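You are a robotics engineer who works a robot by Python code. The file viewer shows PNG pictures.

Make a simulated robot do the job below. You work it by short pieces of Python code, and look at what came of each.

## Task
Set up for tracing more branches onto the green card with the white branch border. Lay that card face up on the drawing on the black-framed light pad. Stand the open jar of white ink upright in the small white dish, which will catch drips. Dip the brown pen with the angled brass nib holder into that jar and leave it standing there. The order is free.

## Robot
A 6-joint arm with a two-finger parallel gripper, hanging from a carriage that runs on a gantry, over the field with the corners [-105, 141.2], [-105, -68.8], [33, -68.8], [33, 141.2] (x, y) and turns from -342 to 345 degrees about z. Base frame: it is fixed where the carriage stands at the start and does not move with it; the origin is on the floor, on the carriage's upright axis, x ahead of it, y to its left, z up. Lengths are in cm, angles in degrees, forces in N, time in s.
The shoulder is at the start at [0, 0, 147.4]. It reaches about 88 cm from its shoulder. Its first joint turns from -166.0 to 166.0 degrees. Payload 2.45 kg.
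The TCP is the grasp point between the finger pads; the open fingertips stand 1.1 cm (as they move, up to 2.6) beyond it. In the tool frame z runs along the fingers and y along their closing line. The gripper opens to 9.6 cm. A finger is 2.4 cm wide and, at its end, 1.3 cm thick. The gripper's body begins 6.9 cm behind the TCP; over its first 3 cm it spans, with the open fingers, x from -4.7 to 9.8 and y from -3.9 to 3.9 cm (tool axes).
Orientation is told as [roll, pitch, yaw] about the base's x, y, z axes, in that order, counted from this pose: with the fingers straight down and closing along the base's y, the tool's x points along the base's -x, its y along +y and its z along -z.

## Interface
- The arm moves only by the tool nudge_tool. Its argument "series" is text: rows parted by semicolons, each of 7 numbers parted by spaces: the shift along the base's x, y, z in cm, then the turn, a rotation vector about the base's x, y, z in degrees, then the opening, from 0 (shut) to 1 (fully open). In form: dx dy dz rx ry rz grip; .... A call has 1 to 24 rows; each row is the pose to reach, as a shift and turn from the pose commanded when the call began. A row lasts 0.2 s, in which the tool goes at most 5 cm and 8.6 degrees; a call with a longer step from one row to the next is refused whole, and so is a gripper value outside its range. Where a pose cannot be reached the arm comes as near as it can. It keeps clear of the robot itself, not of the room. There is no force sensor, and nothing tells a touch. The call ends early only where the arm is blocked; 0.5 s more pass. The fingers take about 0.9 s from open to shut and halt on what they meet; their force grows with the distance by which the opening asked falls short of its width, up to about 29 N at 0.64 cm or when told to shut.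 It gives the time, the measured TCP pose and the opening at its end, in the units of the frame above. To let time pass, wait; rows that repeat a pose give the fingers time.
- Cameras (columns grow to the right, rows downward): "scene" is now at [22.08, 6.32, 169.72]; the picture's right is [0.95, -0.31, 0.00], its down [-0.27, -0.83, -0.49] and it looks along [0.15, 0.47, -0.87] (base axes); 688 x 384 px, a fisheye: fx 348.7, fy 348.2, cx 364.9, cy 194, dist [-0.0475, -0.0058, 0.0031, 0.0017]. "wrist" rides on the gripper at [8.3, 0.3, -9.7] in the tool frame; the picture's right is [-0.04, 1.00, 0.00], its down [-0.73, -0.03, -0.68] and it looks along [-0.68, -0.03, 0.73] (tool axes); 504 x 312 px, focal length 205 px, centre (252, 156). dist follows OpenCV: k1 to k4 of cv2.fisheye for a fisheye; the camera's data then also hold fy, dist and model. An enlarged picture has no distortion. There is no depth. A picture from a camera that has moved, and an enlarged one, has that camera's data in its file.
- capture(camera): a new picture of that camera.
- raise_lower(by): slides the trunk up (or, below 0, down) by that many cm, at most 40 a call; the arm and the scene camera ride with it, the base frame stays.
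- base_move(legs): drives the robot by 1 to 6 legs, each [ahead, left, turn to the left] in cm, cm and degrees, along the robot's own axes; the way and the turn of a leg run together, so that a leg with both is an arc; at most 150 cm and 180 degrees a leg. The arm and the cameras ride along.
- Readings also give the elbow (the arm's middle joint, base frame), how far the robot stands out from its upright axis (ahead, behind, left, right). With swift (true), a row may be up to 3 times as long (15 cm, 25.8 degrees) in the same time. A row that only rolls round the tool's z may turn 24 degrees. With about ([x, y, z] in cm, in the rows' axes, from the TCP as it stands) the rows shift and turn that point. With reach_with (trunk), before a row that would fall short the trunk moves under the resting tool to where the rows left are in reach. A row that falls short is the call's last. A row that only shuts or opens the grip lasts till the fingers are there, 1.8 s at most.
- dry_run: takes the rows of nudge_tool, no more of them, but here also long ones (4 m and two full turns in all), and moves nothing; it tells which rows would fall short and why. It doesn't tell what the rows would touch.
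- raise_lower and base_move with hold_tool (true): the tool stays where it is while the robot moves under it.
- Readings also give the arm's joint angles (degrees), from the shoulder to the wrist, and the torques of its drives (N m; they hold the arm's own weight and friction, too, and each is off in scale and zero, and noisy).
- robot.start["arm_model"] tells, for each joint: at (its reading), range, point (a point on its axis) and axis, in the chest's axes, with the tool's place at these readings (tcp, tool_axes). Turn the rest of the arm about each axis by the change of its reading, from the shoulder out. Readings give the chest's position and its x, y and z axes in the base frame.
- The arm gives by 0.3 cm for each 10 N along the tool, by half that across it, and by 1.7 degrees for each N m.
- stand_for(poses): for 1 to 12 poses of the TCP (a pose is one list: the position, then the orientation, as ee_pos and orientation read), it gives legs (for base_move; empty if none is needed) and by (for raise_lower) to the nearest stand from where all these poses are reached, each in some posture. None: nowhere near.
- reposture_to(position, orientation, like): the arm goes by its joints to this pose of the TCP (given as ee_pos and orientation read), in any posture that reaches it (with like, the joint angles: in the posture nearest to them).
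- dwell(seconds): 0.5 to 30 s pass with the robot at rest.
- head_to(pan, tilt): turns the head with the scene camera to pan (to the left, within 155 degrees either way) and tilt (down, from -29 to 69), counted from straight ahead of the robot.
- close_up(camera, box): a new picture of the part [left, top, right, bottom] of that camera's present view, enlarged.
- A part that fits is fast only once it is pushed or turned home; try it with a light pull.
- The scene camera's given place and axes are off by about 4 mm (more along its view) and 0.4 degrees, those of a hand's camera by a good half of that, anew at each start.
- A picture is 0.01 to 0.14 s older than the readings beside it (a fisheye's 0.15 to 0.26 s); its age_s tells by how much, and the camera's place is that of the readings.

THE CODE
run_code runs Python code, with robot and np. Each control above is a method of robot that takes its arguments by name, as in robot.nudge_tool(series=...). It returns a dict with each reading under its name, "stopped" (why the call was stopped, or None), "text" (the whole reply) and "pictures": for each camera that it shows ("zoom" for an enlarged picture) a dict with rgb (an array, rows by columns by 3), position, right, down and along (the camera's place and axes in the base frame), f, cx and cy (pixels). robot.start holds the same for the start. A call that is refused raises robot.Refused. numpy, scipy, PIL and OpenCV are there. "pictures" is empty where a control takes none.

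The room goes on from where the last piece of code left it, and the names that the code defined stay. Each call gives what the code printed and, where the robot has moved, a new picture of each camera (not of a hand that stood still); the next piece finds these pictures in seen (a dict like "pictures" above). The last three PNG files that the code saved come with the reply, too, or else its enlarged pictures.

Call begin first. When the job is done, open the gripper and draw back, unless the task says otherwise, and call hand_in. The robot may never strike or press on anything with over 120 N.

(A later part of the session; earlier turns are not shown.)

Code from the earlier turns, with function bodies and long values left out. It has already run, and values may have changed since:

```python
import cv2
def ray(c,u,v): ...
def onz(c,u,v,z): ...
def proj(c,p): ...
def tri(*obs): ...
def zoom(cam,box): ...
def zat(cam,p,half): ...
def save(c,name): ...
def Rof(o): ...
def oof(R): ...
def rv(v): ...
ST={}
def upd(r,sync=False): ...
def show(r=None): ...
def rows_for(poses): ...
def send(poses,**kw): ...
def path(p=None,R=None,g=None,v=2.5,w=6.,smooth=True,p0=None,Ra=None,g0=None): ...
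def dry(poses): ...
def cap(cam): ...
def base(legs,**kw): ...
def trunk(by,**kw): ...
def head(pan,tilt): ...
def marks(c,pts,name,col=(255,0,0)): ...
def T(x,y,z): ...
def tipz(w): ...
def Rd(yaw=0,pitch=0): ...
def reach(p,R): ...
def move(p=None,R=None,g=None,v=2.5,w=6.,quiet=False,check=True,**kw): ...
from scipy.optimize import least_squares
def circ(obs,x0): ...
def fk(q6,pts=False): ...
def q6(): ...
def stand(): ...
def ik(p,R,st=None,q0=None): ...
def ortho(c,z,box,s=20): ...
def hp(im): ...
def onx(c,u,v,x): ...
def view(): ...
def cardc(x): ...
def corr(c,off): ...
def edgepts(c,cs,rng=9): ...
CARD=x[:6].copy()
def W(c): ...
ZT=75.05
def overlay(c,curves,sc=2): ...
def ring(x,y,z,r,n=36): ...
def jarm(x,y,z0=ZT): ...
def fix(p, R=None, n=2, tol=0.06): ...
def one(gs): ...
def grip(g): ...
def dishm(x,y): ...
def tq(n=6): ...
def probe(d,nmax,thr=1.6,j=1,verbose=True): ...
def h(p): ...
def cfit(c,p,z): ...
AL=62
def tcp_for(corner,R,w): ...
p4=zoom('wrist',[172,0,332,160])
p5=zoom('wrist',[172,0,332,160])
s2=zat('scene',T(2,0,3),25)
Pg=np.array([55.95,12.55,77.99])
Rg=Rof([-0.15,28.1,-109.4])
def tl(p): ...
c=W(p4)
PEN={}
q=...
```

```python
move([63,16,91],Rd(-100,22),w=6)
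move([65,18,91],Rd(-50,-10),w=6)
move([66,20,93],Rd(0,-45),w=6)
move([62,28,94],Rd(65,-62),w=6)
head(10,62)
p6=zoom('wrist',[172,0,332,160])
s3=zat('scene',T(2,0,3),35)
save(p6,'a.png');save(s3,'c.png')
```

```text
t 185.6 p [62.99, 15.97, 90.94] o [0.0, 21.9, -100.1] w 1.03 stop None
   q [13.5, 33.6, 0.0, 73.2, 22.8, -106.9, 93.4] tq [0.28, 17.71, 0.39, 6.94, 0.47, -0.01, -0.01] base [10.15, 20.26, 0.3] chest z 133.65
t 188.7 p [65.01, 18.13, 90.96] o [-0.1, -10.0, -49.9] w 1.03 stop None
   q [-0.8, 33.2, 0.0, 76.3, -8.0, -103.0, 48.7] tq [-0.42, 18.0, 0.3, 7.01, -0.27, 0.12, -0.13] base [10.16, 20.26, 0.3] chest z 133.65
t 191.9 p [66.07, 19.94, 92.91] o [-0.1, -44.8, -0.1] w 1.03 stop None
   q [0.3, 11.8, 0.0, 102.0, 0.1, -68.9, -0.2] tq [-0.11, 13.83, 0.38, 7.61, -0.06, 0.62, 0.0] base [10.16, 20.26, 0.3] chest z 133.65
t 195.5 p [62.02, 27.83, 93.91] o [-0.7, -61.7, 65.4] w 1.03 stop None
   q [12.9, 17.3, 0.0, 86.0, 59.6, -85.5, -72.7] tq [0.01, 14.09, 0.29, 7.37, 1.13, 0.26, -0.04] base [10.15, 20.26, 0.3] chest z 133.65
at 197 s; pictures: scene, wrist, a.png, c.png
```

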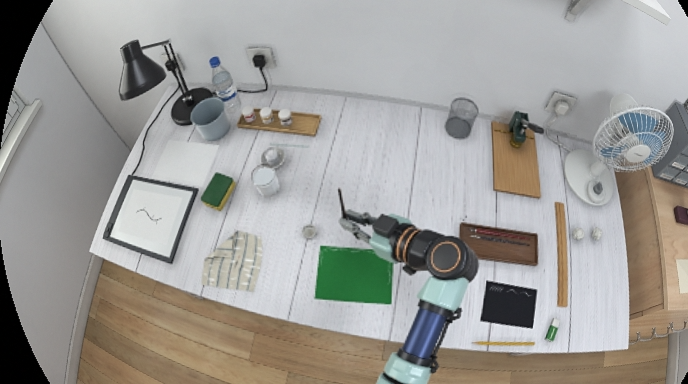

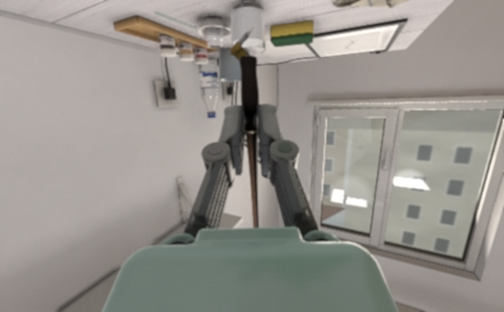

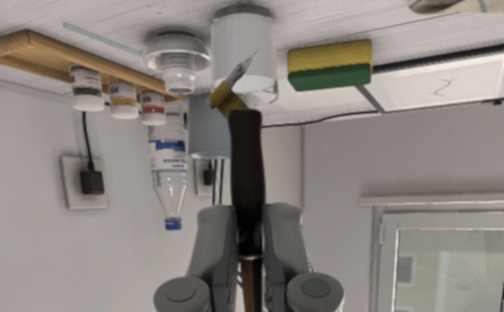

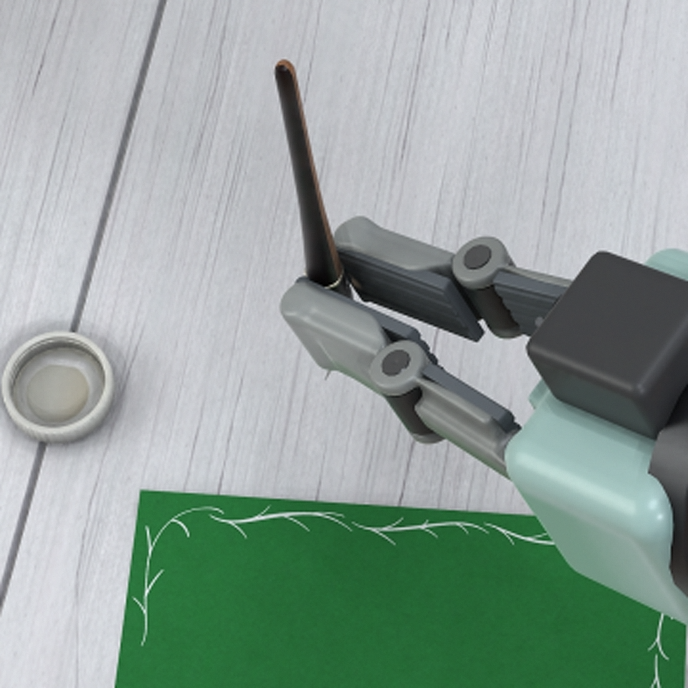

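```python
for st in [(29,45,124,70)]:
    for p in [(81,40,94),(84,54,88),(84,54,83)]: print(ik(p,Rd(80,-AL),st,np.array([80,20,70,60,-70,-70])),ik(p,Rd(80,-AL+25),st,np.array([80,20,70,40,-70,-60]))[:2])
base([[19,13,0]])
move([81,43,92],Rd(80,-62),w=6)
base([[0,11,0],[0,0,70]],hold_tool=True)
trunk(-9,hold_tool=True)
head(-80,58)
```

```text
(array([  96.5,   37.3,   71.4,   66.8, -112.9,  -80.1]), 0.0, 'elbow', array([50.8, 34.1, 98.1]), 'wrist', array([ 77.6,  20.7, 104.4])) (array([  90.5,   36.8,   83.6,   44.7, -115. ,  -77.3]), 2.3)
(array([ 81.3,  32.5,  68.7,  62.6, -96.3, -80.7]), 0.0, 'elbow', array([50.7, 40.7, 96.1]), 'wrist', array([80.6, 34.7, 98.4])) (array([  74.5,   35.3,   77.6,   38.3, -104.9,  -71.6]), 0.0)
(array([ 81.3,  32.6,  59.2,  62. , -91.9, -89.1]), 0.0, 'elbow', array([50.7, 40.7, 96.1]), 'wrist', array([80.6, 34.7, 93.4])) (array([ 74.5,  33.4,  71.4,  37.3, -98.5, -76.7]), 0.0)
t 198.6 p [80.82, 40.75, 93.96] o [-0.7, -61.8, 65.2] w 1.03 stop None
   q [12.9, 17.3, 0.0, 85.9, 59.6, -85.4, -72.7] tq [-0.6, 14.8, 0.29, 6.73, 0.99, 0.13, 0.01] base [29.03, 32.84, -0.1] chest z 133.67
t 199.8 p [81.01, 43.07, 92.02] o [-0.1, -62.3, 80.3] w 1.03 stop None
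   q [10.9, 25.9, 0.0, 68.9, 62.4, -93.0, -86.2] tq [0.11, 16.82, 0.3, 6.68, 1.14, -0.1, -0.09] base [29.07, 32.88, -0.1] chest z 133.67
t 212.6 p [81.04, 43.7, 91.94] o [0.0, -62.2, 81.2] w 1.03 stop None
   q [92.6, 32.9, 0.0, 57.1, 61.6, -101.4, -96.1] tq [-0.33, 18.26, 0.25, 6.49, 1.06, -0.26, -0.05] base [29.03, 43.71, 70.9] chest z 133.67
t 214.6 p [81.02, 43.71, 91.99] o [0.0, -62.2, 81.2] w 1.03 stop None
   q [92.6, 33.3, 0.0, 73.2, 65.6, -108.8, -80.8] tq [-0.16, 17.97, 0.11, 6.29, 0.98, 0.1, -0.13] base [29.03, 43.71, 70.9] chest z 124.77
at 217 s; pictures: scene, wrist
```

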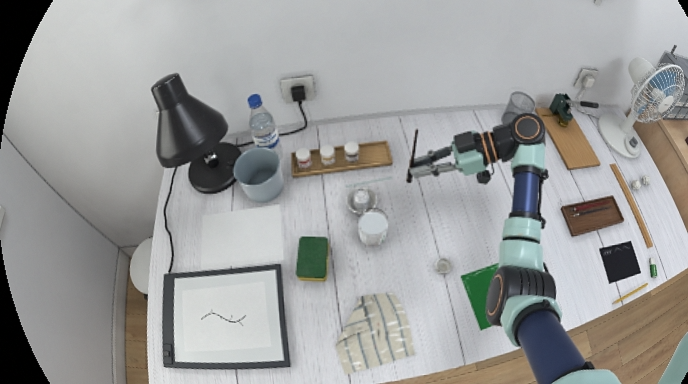

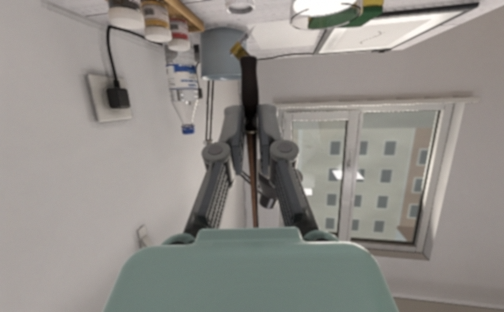

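```python
ax=PEN['gend']-PEN['ring'];ax/=np.linalg.norm(ax);print(ax,np.degrees(np.arctan2(ax[0],ax[2])))
Ct=PEN['gend']+1.96*ax+np.array([0,-0.36,0])
Rv=Rd(85,-63)
J=np.array([84.05,56.05,79.7])
def tcpC(C,R): return C-R@Ct
move(tcpC(J+[0,-4,5],Rv),Rv,v=2)
move(tcpC(J+[0,0,1.5],Rv),Rv,v=1.2)
def look(zs=(207,0,297,80),half=16):
    a=zoom('wrist',zs);b=zat('scene',J+[0,0,1.5],half)
    save(cv2.resize(a['rgb'],None,fx=2,fy=2,interpolation=cv2.INTER_CUBIC),'a.png');save(b,'b.png');return a,b
wa1,sa1=look()
```

```text
[ 0.89 -0.    0.45] 63.07382430011118
t 218.1 p [83.41, 49.73, 91.84] o [0.5, -63.2, 84.4] w 1.03 stop None
   q [85.6, 36.4, 0.0, 66.7, 65.2, -104.4, -82.1] tq [0.11, 18.61, 0.18, 6.62, 1.15, 0.06, -0.11] base [29.03, 43.71, 70.9] chest z 124.77
t 219.6 p [83.57, 53.79, 88.28] o [0.4, -63.2, 84.3] w 1.03 stop None
   q [81.5, 34.3, 0.0, 63.7, 63.9, -98.5, -85.1] tq [-0.17, 17.93, 0.27, 7.2, 1.07, 0.01, 0.01] base [29.03, 43.71, 70.9] chest z 124.77
at 220 s; pictures: scene, wrist, a.png, b.png
```

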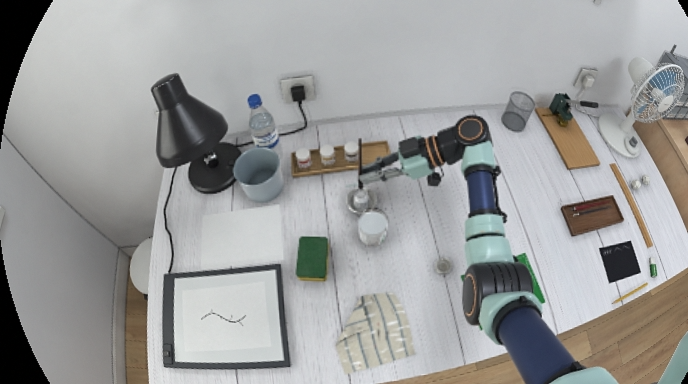

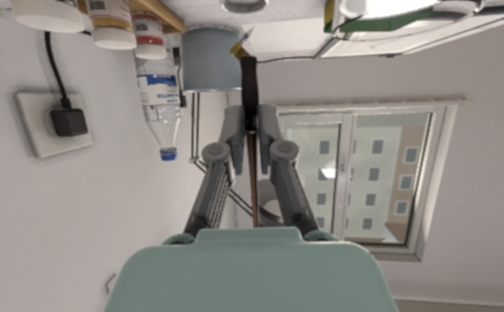

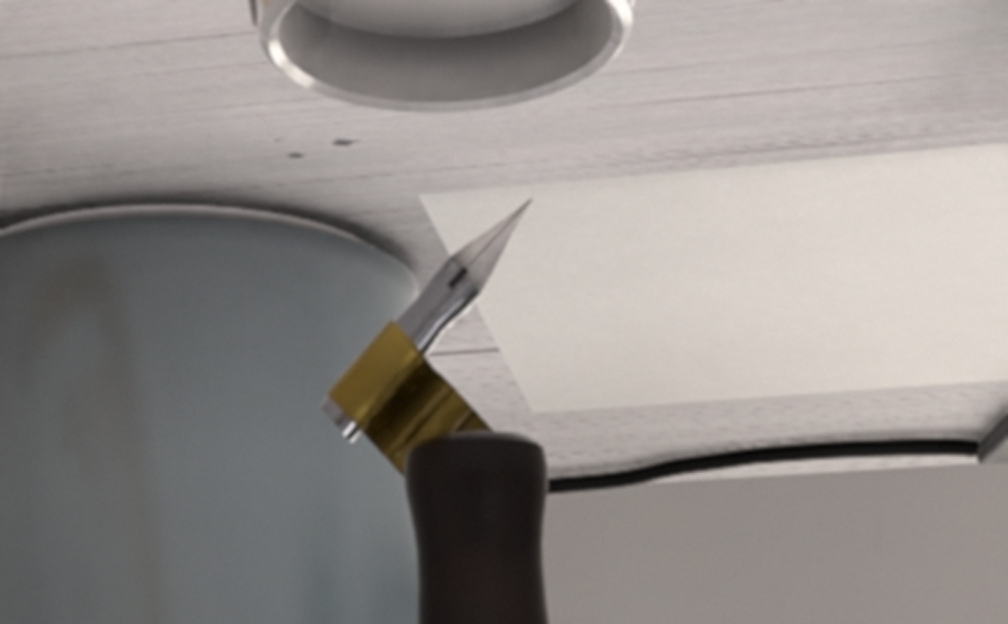

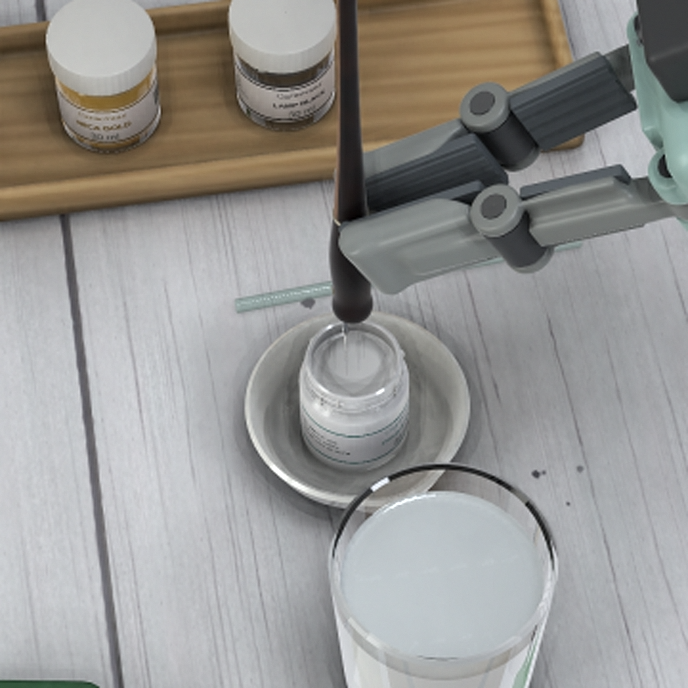

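```python
c=W(wa1)
for z in (79.5,79.7,79.9):
    print(z,cfit(c,h([(258,30),(634,12),(440,112),(300,88),(580,80),(262,0)]),z))
def onplane(c,u,v,p0,n):
    o,d=ray(c,u,v);return o+d*((p0-o)@n)/(d@n)
hn=np.array([np.cos(np.radians(84.3)),np.sin(np.radians(84.3)),0]);lat=ST['R'][:,1]
g0=T(*PEN['gend']);print('gend',g0,'tip',T(*PEN['tip']))
for n,q,dh_ in (('flange',(321,405),.25),('gl',(407,460),0),('gr',(547,460),0),('tip',(531,199),.3),('jarL',(258,30),0),('jarR',(634,14),0),('jarLi',(280,30),0),('jarRi',(612,14),0)):
    p=onplane(c,*h([q])[0],g0+hn*dh_,hn);print(n,p,'lat',round((p-g0)@lat,2))
print(tri((c,*h([(531,199)])[0]),(sa1,345,348)),tri((c,*h([(446,22)])[0]),(sa1,353,357)))
```

```text
79.5 (array([84.11, 58.53,  1.74]), np.float64(0.06))
79.7 (array([84.05, 57.99,  1.68]), np.float64(0.05))
79.9 (array([83.98, 57.45,  1.62]), np.float64(0.05))
gend [83.75 56.19 83.15] tip [83.23 56.63 81.2 ]
flange [85.03 56.31 82.88] lat -1.26
gl [84.3  56.14 83.38] lat -0.55
gr [83.13 56.25 83.43] lat 0.62
tip [83.21 56.55 81.42] lat 0.56
jarL [85.27 56.04 80.25] lat -1.54
jarR [82.34 56.33 80.28] lat 1.41
jarLi [85.1  56.06 80.26] lat -1.36
jarRi [82.51 56.31 80.27] lat 1.23
(array([83.38, 56.15, 81.67]), array([0.23, 0.23])) (array([83.88, 55.86, 80.47]), array([0.14, 0.14]))
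at 220 s; pictures: none, as the robot has not moved
```

```python
lat=ST['cR'][:,1].copy()
move(ST['cp']+lat*0.26,v=0.5)
move(ST['cp']+[0,0,-1.9],v=0.5)
wa2,sa2=look()
```

```text
t 220.2 p [83.38, 53.78, 88.25] o [0.5, -63.1, 84.3] w 1.03 stop None
   q [81.5, 33.7, 0.0, 64.9, 63.9, -98.7, -84.5] tq [0.02, 17.81, 0.29, 6.85, 1.15, -0.08, -0.04] base [29.03, 43.71, 70.9] chest z 124.77
t 221.5 p [83.39, 53.67, 86.3] o [0.4, -63.1, 84.4] w 1.03 stop None
   q [81.5, 33.8, 0.0, 61.1, 63.5, -97.1, -87.8] tq [-0.45, 17.8, 0.48, 6.53, 1.03, -0.09, 0.0] base [29.03, 43.71, 70.9] chest z 124.77
at 222 s; pictures: scene, wrist, a.png, b.png
```

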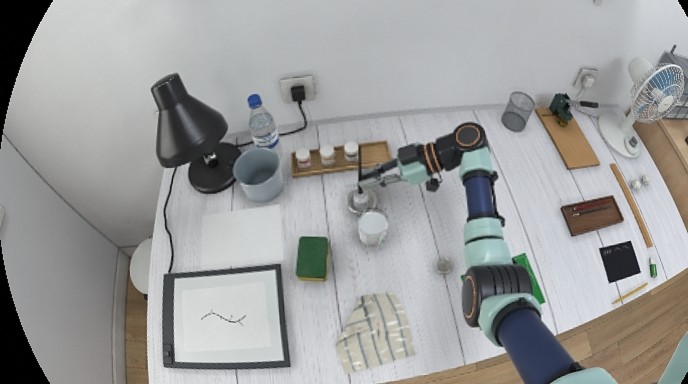

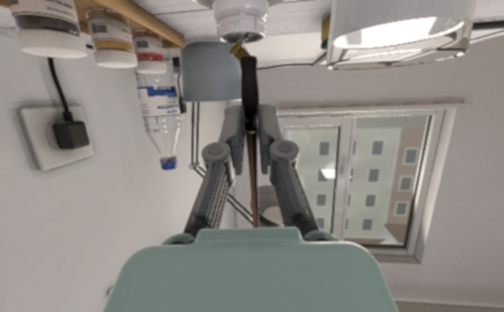

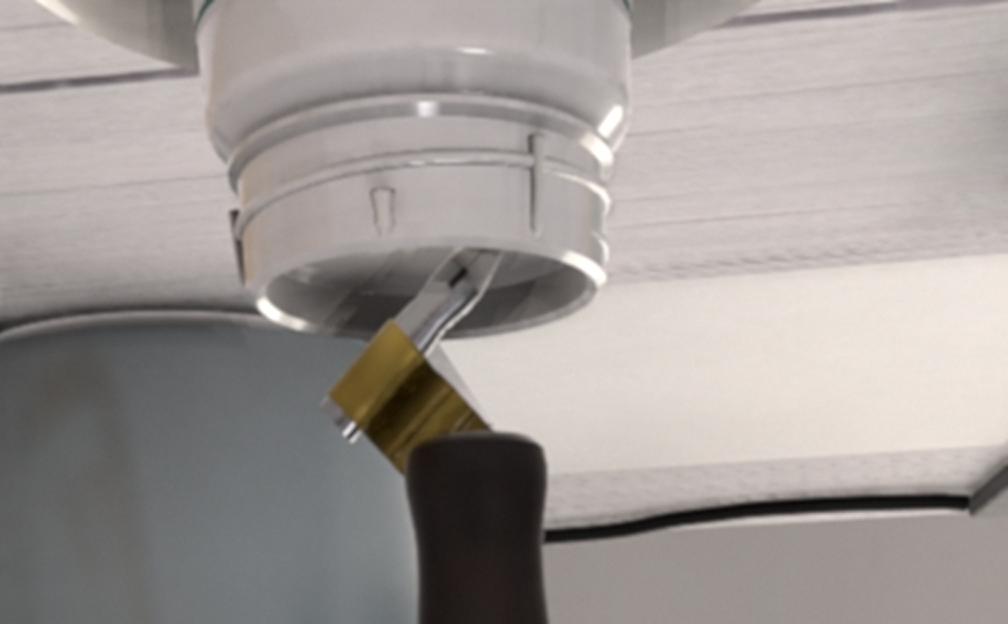

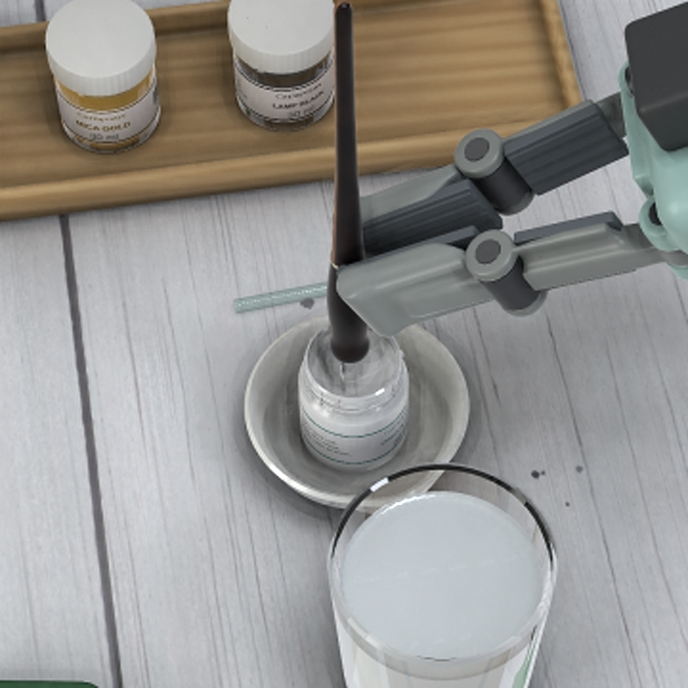

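```python
c=W(wa2);g0=T(*PEN['gend'])
res={}
for n,q,dh_ in (('flange',(321,405),.25),('gl',(407,460),0),('gr',(547,460),0),('tip',(531,199),.3),('jarL',(252,300),0),('jarR',(608,275),0),('jarLi',(268,300),0),('jarRi',(595,277),0)):
    p=onplane(c,*h([q])[0],g0+hn*dh_,hn);res[n]=(p-g0)@lat;print(n,p,'lat',round((p-g0)@lat,2))
off=(res['jarLi']+res['jarRi'])/2-(res['flange']+res['gr'])/2;print(off)
assert abs(off)<0.25
move(ST['cp']+lat*off-hn*0.08+[0,0,-1.3],v=0.35)
wa3,sa3=look()
```

```text
flange [84.63 56.21 80.91] lat -1.04
gl [83.9  56.03 81.4 ] lat -0.33
gr [82.74 56.14 81.46] lat 0.83
tip [82.82 56.44 79.46] lat 0.77
jarL [85.07 55.91 80.16] lat -1.51
jarR [82.2  56.2  80.12] lat 1.37
jarLi [84.94 55.92 80.17] lat -1.38
jarRi [82.31 56.19 80.13] lat 1.26
0.04714016407445598
t 223.1 p [83.26, 53.63, 85.06] o [0.4, -63.1, 84.4] w 1.03 stop None
   q [81.6, 34.0, 0.0, 58.4, 63.2, -96.1, -90.2] tq [0.37, 18.14, 0.26, 6.61, 1.18, -0.03, -0.1] base [29.03, 43.71, 70.9] chest z 124.77
at 223 s; pictures: scene, wrist, a.png, b.png
```

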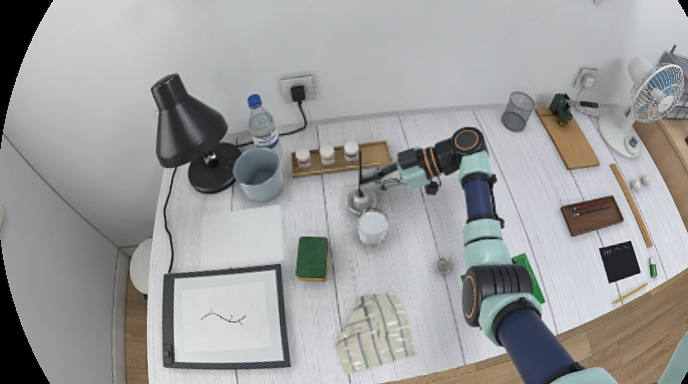

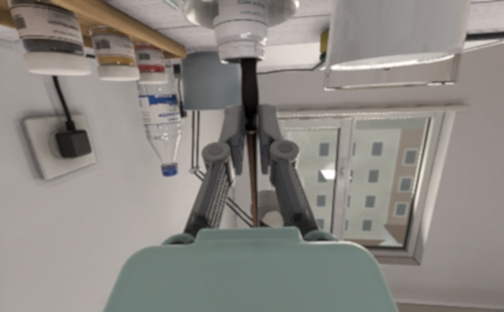

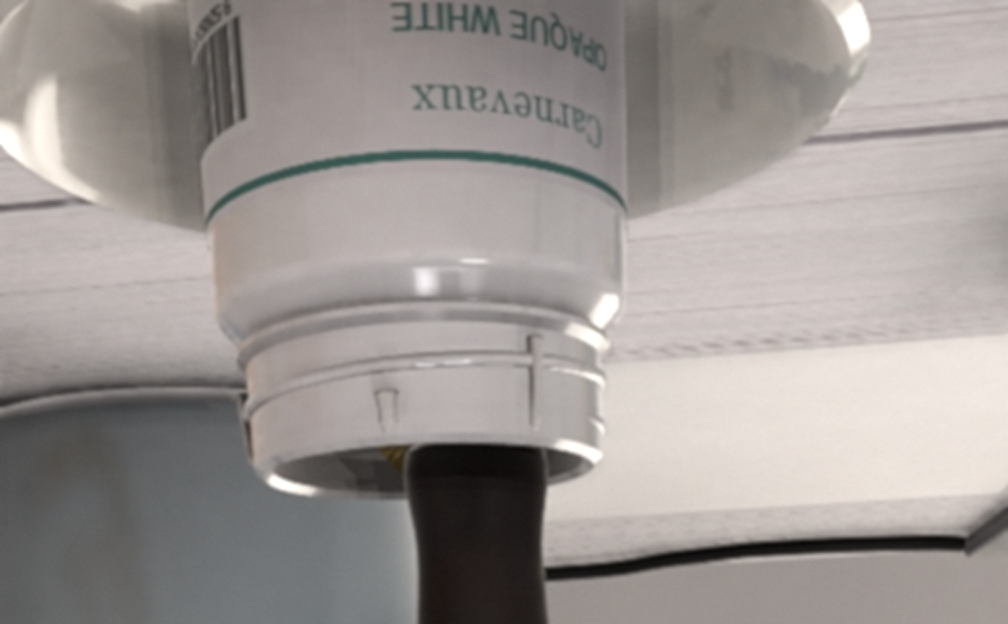

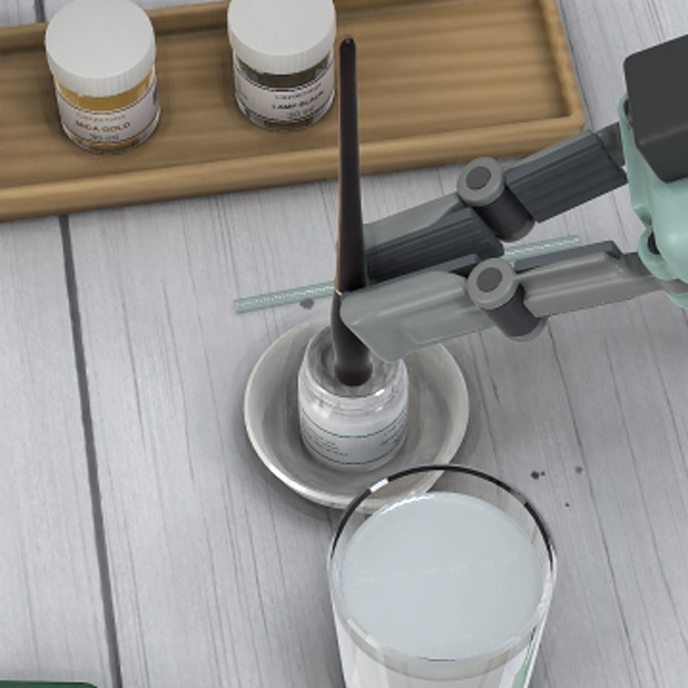

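```python
move(ST['cp']+[0,0,-1.25],v=0.3)
wa4,sa4=look((197,10,307,120))
Cjar_rim_z=ST['cp']+ST['cR']@PEN['gend']+[0,0,1.25]
piv=Cjar_rim_z+[0,0,-1.1]
def about(piv,w,n,dp=(0,0,0)):
    out=[];p0=ST['cp'];Ra=ST['cR']
    for i in range(1,n+1):
        s=i/n;s=s*s*(3-2*s);A=rv(np.array(w)*s);out.append((piv+A@(p0-piv)+s*np.array(dp,float),A@Ra,ST['g']))
    return out
ps=about(piv,lat*20,14);print(reach(*ps[-1][:2]))
send(ps);show()
wa5,sa5=look((197,10,307,120))
save(wa4,'c.png')
```

```text
t 224.5 p [83.36, 53.66, 83.8] o [0.4, -63.1, 84.4] w 1.03 stop None
   q [81.6, 34.2, 0.0, 55.6, 63.0, -94.9, -92.5] tq [-0.23, 18.56, 0.18, 6.69, 1.11, -0.18, -0.03] base [29.03, 43.71, 70.9] chest z 124.77
(True, 'every row is in reach')
t 227.7 p [83.43, 55.51, 84.25] o [0.4, -42.8, 84.8] w 1.03 stop None
   q [74.5, 33.8, 0.0, 69.0, 43.4, -98.6, -80.1] tq [-0.45, 17.97, 0.29, 6.93, 0.75, 0.04, -0.03] base [29.03, 43.71, 70.9] chest z 124.77
at 228 s; pictures: scene, wrist, a.png, b.png, c.png
```

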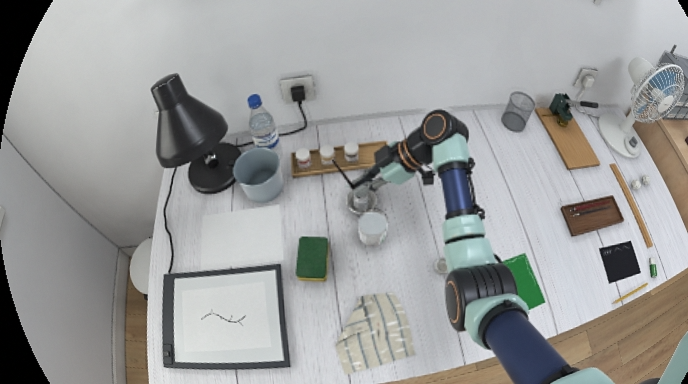

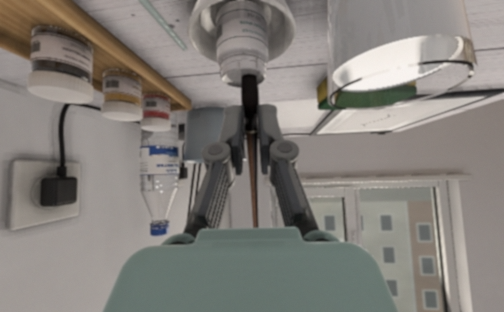

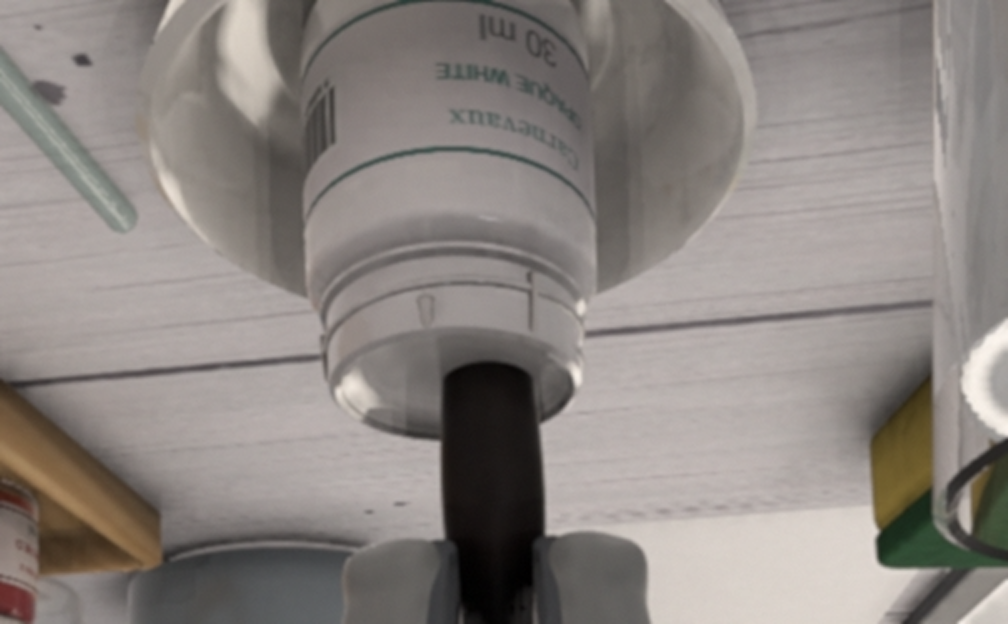

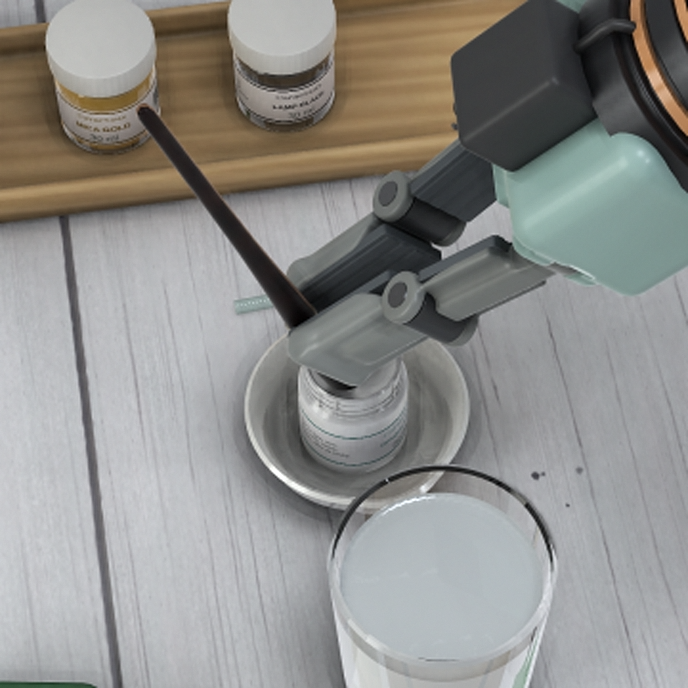

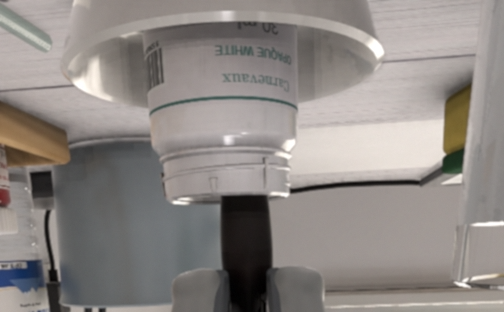

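```python
move(ST['cp']+[0,0,-0.15],v=0.3)
grip(0.18)
robot.dwell(seconds=1)
wa6,sa6=look((177,10,327,160),22)
```

```text
t 228.1 p [83.52, 55.52, 84.3] o [0.4, -42.8, 84.8] w 1.03 stop None
   q [74.5, 33.8, 0.0, 68.7, 43.4, -98.5, -80.2] tq [-0.26, 18.47, 0.14, 6.85, 0.81, 0.02, -0.06] base [29.03, 43.71, 70.9] chest z 124.77
t 228.9 p [83.48, 55.52, 84.26] o [0.4, -42.8, 84.8] w 1.72 stop None
   q [74.5, 33.8, 0.0, 68.8, 43.4, -98.5, -80.3] tq [-0.3, 18.25, 0.32, 6.7, 0.83, 0.02, -0.05] base [29.03, 43.71, 70.9] chest z 124.77
at 230 s; pictures: scene, wrist, a.png, b.png
```

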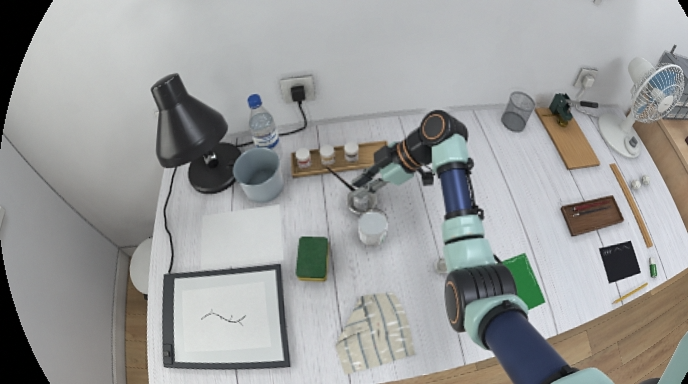

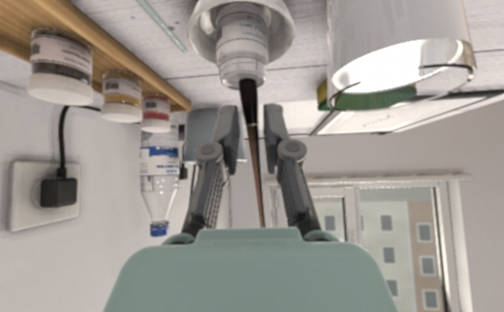

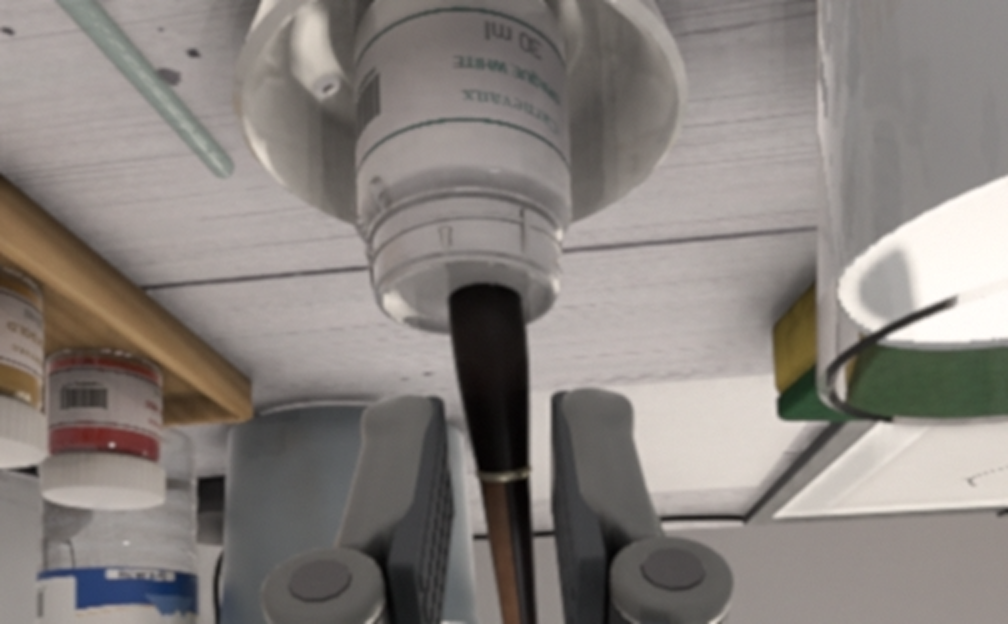

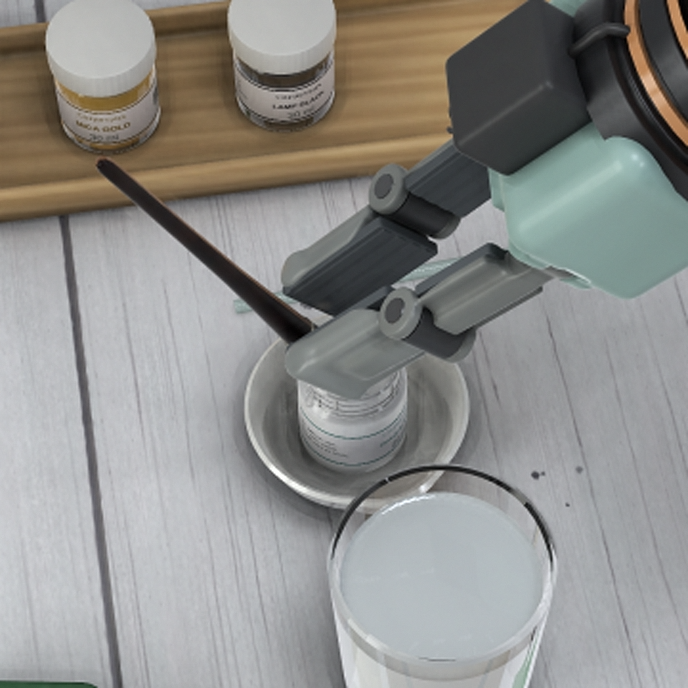

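```python
grip(0.3)
move(ST['cp']-ST['cR'][:,2]*4,v=0.8)
move(ST['cp']-ST['cR'][:,2]*4-hn*5,v=2)
robot.dwell(seconds=2)
a=zat('wrist',J+[0,2,3],70);b=zat('scene',J+[0,2,2],26);save(a,'a.png');save(b,'b.png')
PENREF=b
```

```text
t 230.9 p [83.49, 55.52, 84.26] o [0.4, -42.8, 84.8] w 2.85 stop None
   q [74.5, 33.8, 0.0, 68.8, 43.4, -98.5, -80.3] tq [-0.05, 18.19, 0.38, 6.73, 0.81, 0.01, -0.06] base [29.03, 43.71, 70.9] chest z 124.77
t 232.8 p [83.35, 52.84, 87.1] o [0.4, -42.8, 84.8] w 2.85 stop None
   q [77.4, 34.5, 0.0, 72.9, 44.4, -103.9, -78.9] tq [0.05, 18.94, 0.62, 7.18, 0.84, -0.02, -0.01] base [29.03, 43.71, 70.9] chest z 124.77
t 234.5 p [82.45, 45.13, 89.97] o [0.2, -42.8, 84.9] w 2.85 stop None
   q [85.7, 36.9, 0.0, 74.3, 46.3, -112.0, -81.9] tq [-0.05, 18.9, 0.26, 6.35, 0.69, -0.08, -0.06] base [29.03, 43.71, 70.9] chest z 124.77
at 236 s; pictures: scene, wrist, a.png, b.png
```

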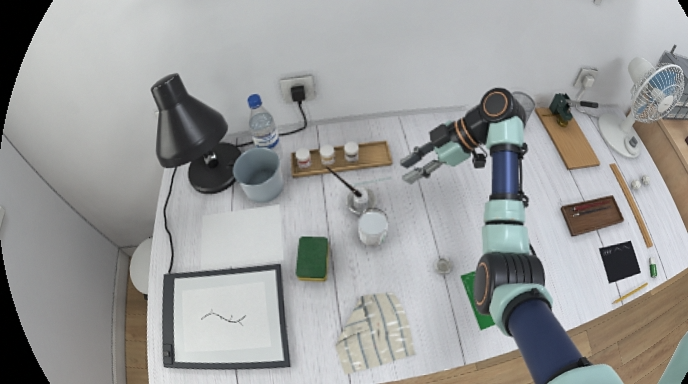

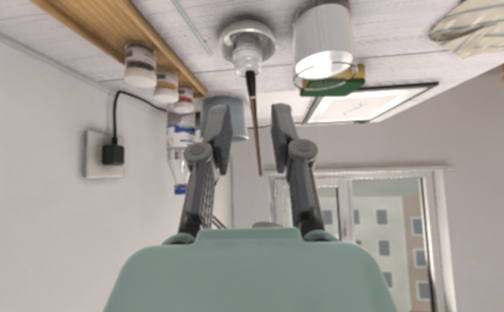

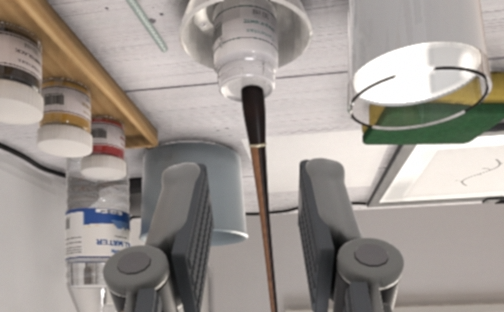

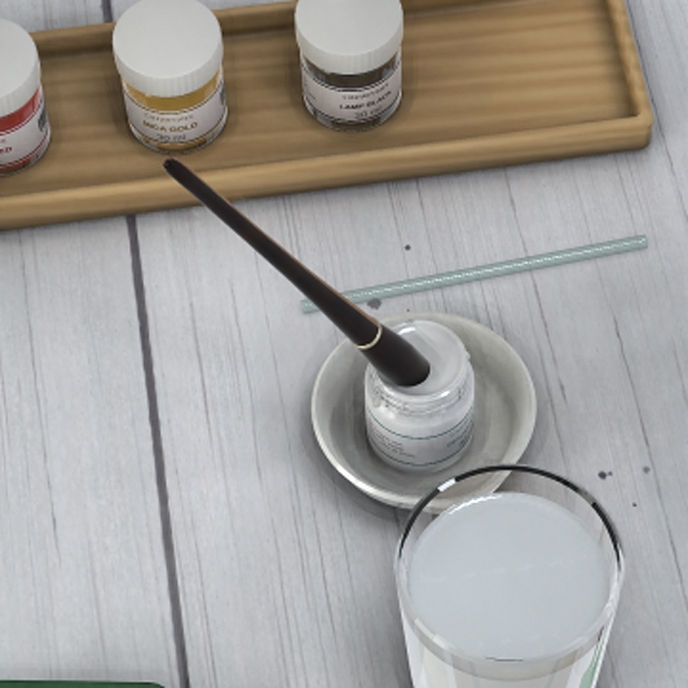

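```python
def goto(x,y,hd=None,**kw):
    bx,by,bh=ST['r']['robot x, y, heading'];d=rv([0,0,-bh])@np.array([x-bx,y-by,0])
    legs=[]
    if np.linalg.norm(d)>0.5: legs.append([float(d[0]),float(d[1]),0])
    if hd is not None and abs(hd-bh)>0.5: legs.append([0,0,float(hd-bh)])
    base(legs,**kw)
trunk(9)
goto(0,34)
goto(0,34,0,hold_tool=True)
move([52,30,96],Rd(0,-35),g=0.75,w=7)
move([44,28,88],Rd(0,-10),w=7)
head(-5,66)
```

```text
t 238.1 p [82.51, 45.07, 99.04] o [0.1, -42.9, 84.7] w 2.85 stop None
   q [85.7, 37.0, 0.0, 74.4, 46.3, -112.1, -81.8] tq [-0.31, 18.7, 0.15, 6.77, 0.78, -0.07, -0.01] base [29.03, 43.71, 70.9] chest z 133.68
t 240.4 p [53.48, 35.55, 99.1] o [0.1, -42.9, 84.7] w 2.85 stop None
   q [85.7, 37.0, 0.0, 74.4, 46.3, -112.1, -81.7] tq [-0.04, 18.66, 0.14, 6.52, 0.76, -0.06, -0.08] base [-0.07, 34.39, 71.0] chest z 133.5
t 250.8 p [53.55, 35.37, 99.02] o [0.3, -42.9, 84.8] w 2.85 stop None
   q [14.8, 37.1, 0.0, 74.1, 46.4, -112.1, -81.8] tq [-0.14, 19.03, 0.35, 6.44, 0.73, -0.03, -0.07] base [0.06, 34.25, -0.2] chest z 133.5
t 254.8 p [51.94, 30.02, 95.93] o [0.3, -35.3, -0.3] w 7.12 stop None
   q [6.1, 13.8, 0.0, 110.2, 3.8, -88.8, -5.1] tq [0.01, 12.96, 0.17, 6.82, 0.05, 0.55, -0.04] base [0.06, 34.25, -0.2] chest z 133.5
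t 256.7 p [43.96, 28.0, 88.05] o [0.0, -10.3, 0.0] w 7.12 stop None
   q [8.8, 12.8, 0.0, 102.8, 1.7, -105.5, -8.5] tq [-0.82, 12.78, 0.28, 6.6, -0.04, 0.12, -0.02] base [0.06, 34.25, -0.2] chest z 133.5
at 259 s; pictures: scene, wrist
```

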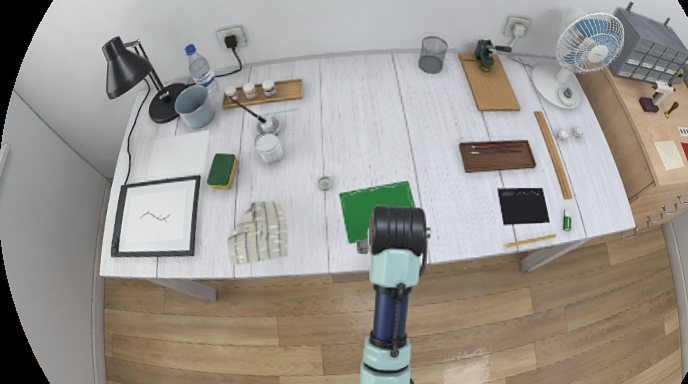

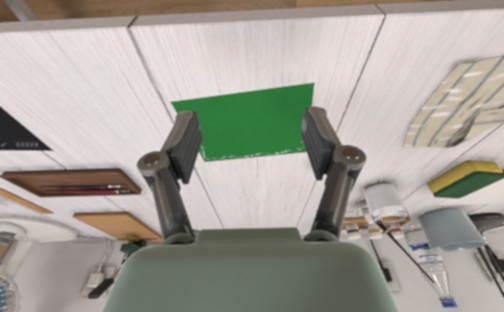

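```python
We=cap('wrist')
for q in ((129,26),(384,15),(20,32),(490,10)): print(onz(W(We),*q,ZT))
base([[-16,0,0]])
move([27,28,80],Rd(0,-10),w=7)
Wf=cap('wrist');save(cv2.resize(Wf['rgb'],None,fx=2,fy=2,interpolation=cv2.INTER_CUBIC),'a.png')
b=zat('scene',[45,28,75],60);save(b,'b.png')
```

```text
[42.07 17.05 75.05]
[42.22 40.31 75.05]
[42.11  6.66 75.05]
[42.25 49.64 75.05]
t 259.8 p [27.56, 27.98, 87.75] o [0.0, -10.3, 0.0] w 7.12 stop None
   q [8.8, 12.7, 0.0, 102.9, 1.7, -105.4, -8.5] tq [-0.37, 14.11, 0.29, 7.21, 0.02, 0.29, -0.06] base [-15.84, 34.57, -0.5] chest z 133.61
t 261.2 p [27.21, 28.22, 80.14] o [0.1, -10.0, 0.0] w 7.12 stop None
   q [8.8, 9.4, 0.0, 92.4, 1.7, -92.0, -8.9] tq [-0.29, 11.79, 0.39, 7.22, -0.02, 0.13, -0.05] base [-15.84, 34.57, -0.5] chest z 133.66
at 261 s; pictures: scene, wrist, a.png, b.png
```

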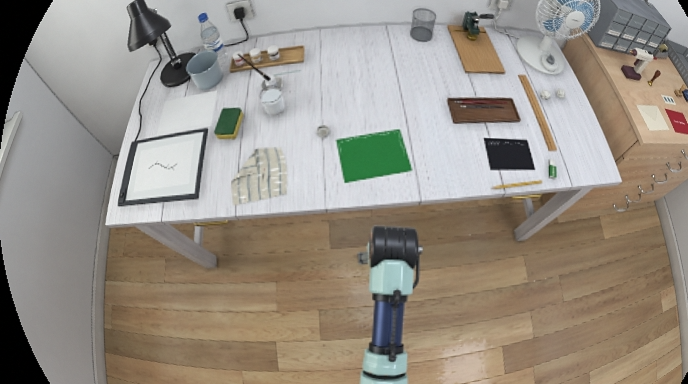

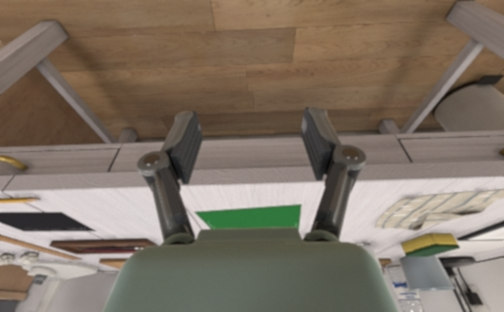

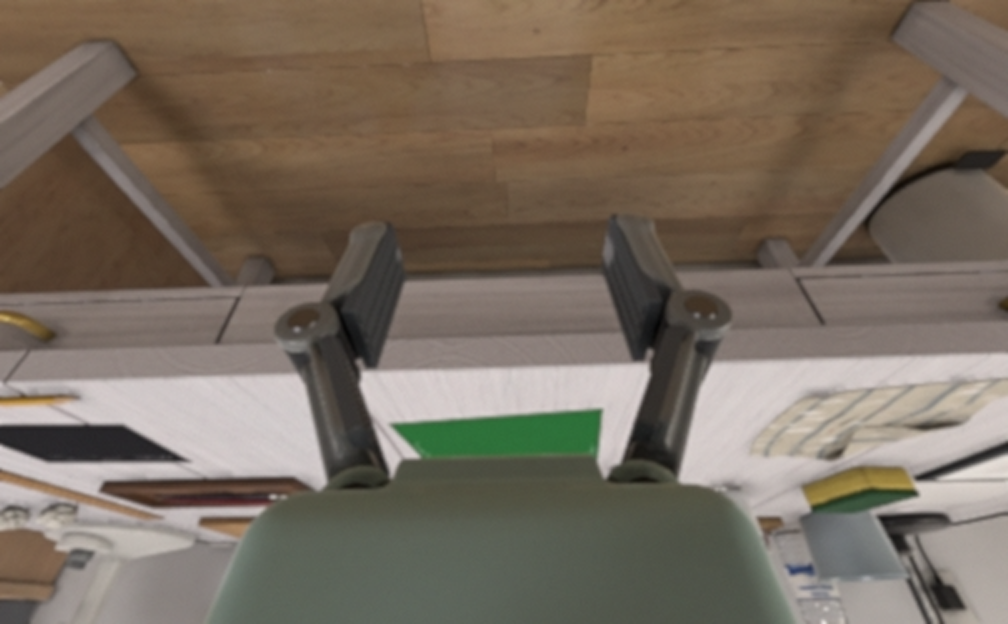

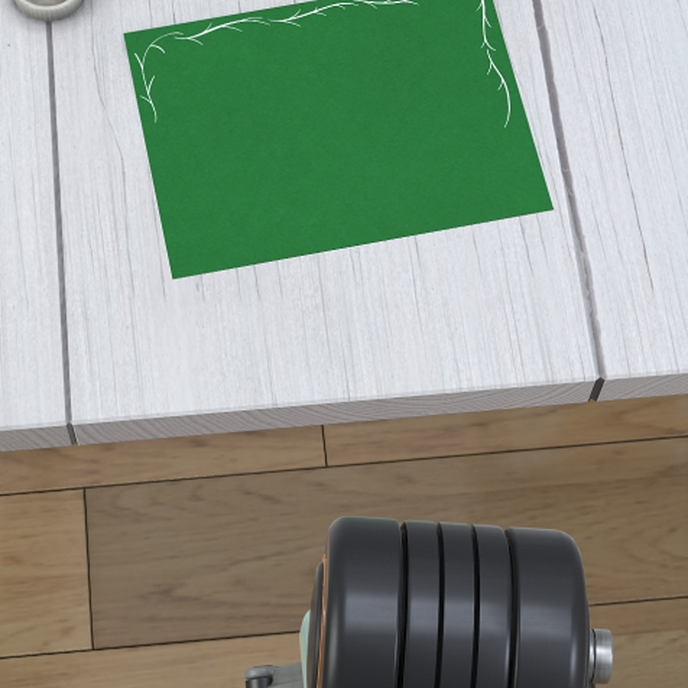

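```python
move([28,28,88],Rd(0,-5),g=0.62,w=7)
goto(6,36,0)
move([57.8,27.4,82],Rd(6,0),w=7)
def fitcard(c,x0,rng=9,fixz=True,fixsize=True):
    x=np.array(x0,float)
    for it in range(3):
        ee=edgepts(c,cardc(x),rng if it==0 else 6)
        def res(y):
            xx=x.copy();xx[[0,1,3]]=y;pc=[proj(c,k) for k in cardc(xx)];o=[]
            for e,p in ee:
                a,b=pc[e],pc[(e+1)%4];t=(b-a)/np.linalg.norm(b-a);o.append(t[0]*(p-a)[1]-t[1]*(p-a)[0])
            return np.array(o)
        s=least_squares(res,x[[0,1,3]],loss='soft_l1');x[[0,1,3]]=s.x
    print('card',x,'rms',s.fun.std().round(2),np.bincount([e for e,p in ee],minlength=4));return x
C1=fitcard(W(cap('wrist')),CARD)
print(tipz(ST['w']))
move([57.8,27.4,ZT+0.05+tipz(ST['w'])+0.45],Rd(6,0),v=1)
print(probe([0,0,-0.1],9,thr=0.9))
```

```text
t 262.7 p [28.21, 28.16, 88.25] o [0.1, -5.2, 0.1] w 5.87 stop None
   q [8.2, 16.7, 0.0, 98.3, 0.9, -109.9, -8.2] tq [0.16, 14.19, 0.28, 6.32, 0.01, 0.01, -0.04] base [-15.84, 34.56, -0.5] chest z 133.66
t 264.5 p [50.06, 29.67, 88.23] o [0.1, -5.2, 0.2] w 5.87 stop None
   q [8.2, 16.7, 0.0, 98.3, 0.9, -109.9, -8.2] tq [0.01, 13.89, 0.13, 6.63, -0.01, -0.01, -0.04] base [5.86, 35.81, -0.3] chest z 133.68
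t 266.1 p [57.83, 27.44, 81.92] o [-0.1, 0.2, 5.8] w 5.87 stop None
   q [8.9, 32.6, 0.0, 61.2, -0.2, -93.9, -14.9] tq [-0.9, 17.73, 0.33, 6.77, -0.09, -0.09, 0.0] base [5.91, 35.81, -0.3] chest z 133.68
card [56.41 27.32 75.12  5.82 13.09 17.62] rms 0.36 [22  8 22  0]
2.262977072258899
t 267.8 p [57.81, 27.42, 77.8] o [-0.2, 0.0, 5.9] w 5.87 stop None
   q [8.9, 33.7, 0.0, 51.4, -0.2, -85.1, -14.9] tq [0.19, 17.8, 0.31, 6.81, -0.07, -0.06, -0.11] base [5.91, 35.81, -0.3] chest z 133.68
cmd [57.8  27.4  77.71] meas [57.67 27.51 77.65] tq [-0.18 18.    6.62 -0.12]
cmd [57.8  27.4  77.61] meas [57.74 27.61 77.61] tq [-0.19 18.06  6.7  -0.11]
cmd [57.8  27.4  77.51] meas [57.92 27.44 77.5 ] tq [-0.07 18.04  6.56 -0.12]
cmd [57.8  27.4  77.41] meas [57.87 27.48 77.38] tq [-0.26 18.11  6.59 -0.12]
cmd [57.8  27.4  77.31] meas [57.81 27.53 77.35] tq [-0.32 17.63  6.36 -0.14]
cmd [57.8  27.4  77.21] meas [57.81 27.52 77.33] tq [-0.35 17.16  6.08  0.03]
cmd [57.8  27.4  77.11] meas [57.81 27.52 77.32] tq [-0.23 16.47  5.43  0.29]
True
at 285 s; pictures: scene, wrist
```

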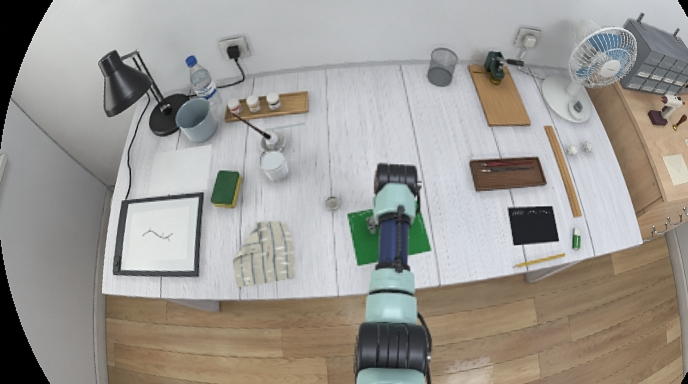

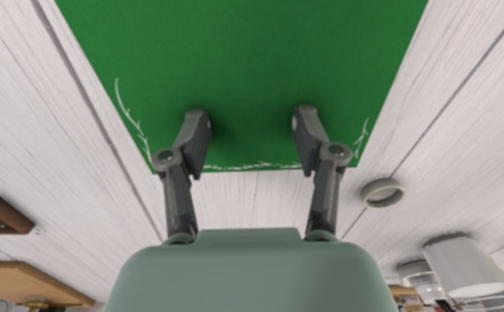

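```python
move(ST['cp']+[-3,0,0],v=0.5)
x0=C1.copy();x0[0]-=2.8
C2=fitcard(W(cap('wrist')),x0,rng=14)
```

```text
t 287.5 p [54.96, 27.54, 77.21] o [-0.1, -0.1, 5.7] w 5.9 stop None
   q [9.5, 27.3, 0.0, 61.3, 0.0, -88.5, -15.4] tq [-0.38, 13.19, 0.22, 4.56, -0.19, -0.46, -0.09] base [5.91, 35.81, -0.3] chest z 133.37
card [54.32 26.95 75.12  7.87 13.09 17.62] rms 0.15 [ 0 10 23  0]
at 287 s; pictures: scene, wrist
```

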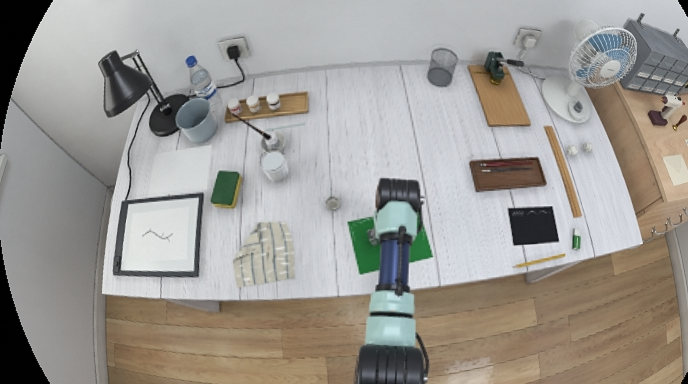

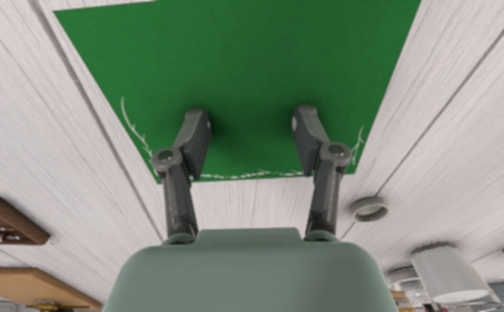

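```python
c=W(cap('wrist'));print(onz(c,54,11,75.1))
x0=C2.copy();x0[0]=54.9
C2=fitcard(c,x0,rng=14)
print(tq(4))
move(ST['cp']+[-3,0,0],Rd(3.5,0),v=0.5)
c=W(cap('wrist'))
x0=C2.copy();x0[0]-=2.5;x0[3]-=1
C3=fitcard(c,x0,rng=14);C3=fitcard(c,C3,rng=14)
save(overlay(c,[cardc(C3)]),'o.png')
```

```text
[49.23 17.95 75.1 ]
card [54.33 26.95 75.12  7.81 13.09 17.62] rms 0.15 [ 0 12 22  0]
[-0.04 13.26  0.33  4.75 -0.17 -0.45 -0.1 ]
t 291.6 p [51.92, 27.58, 77.28] o [0.0, 0.0, 3.3] w 5.9 stop None
   q [10.1, 21.4, 0.0, 70.8, 0.0, -92.1, -13.6] tq [0.1, 11.7, 0.32, 4.31, 0.0, -0.49, -0.01] base [5.91, 35.81, -0.3] chest z 133.37
card [52.35 27.19 75.12  6.36 13.09 17.62] rms 1.04 [13 11 24 19]
card [52.35 27.19 75.12  6.36 13.09 17.62] rms 1.04 [13 11 24 19]
at 292 s; pictures: scene, wrist, o.png
```

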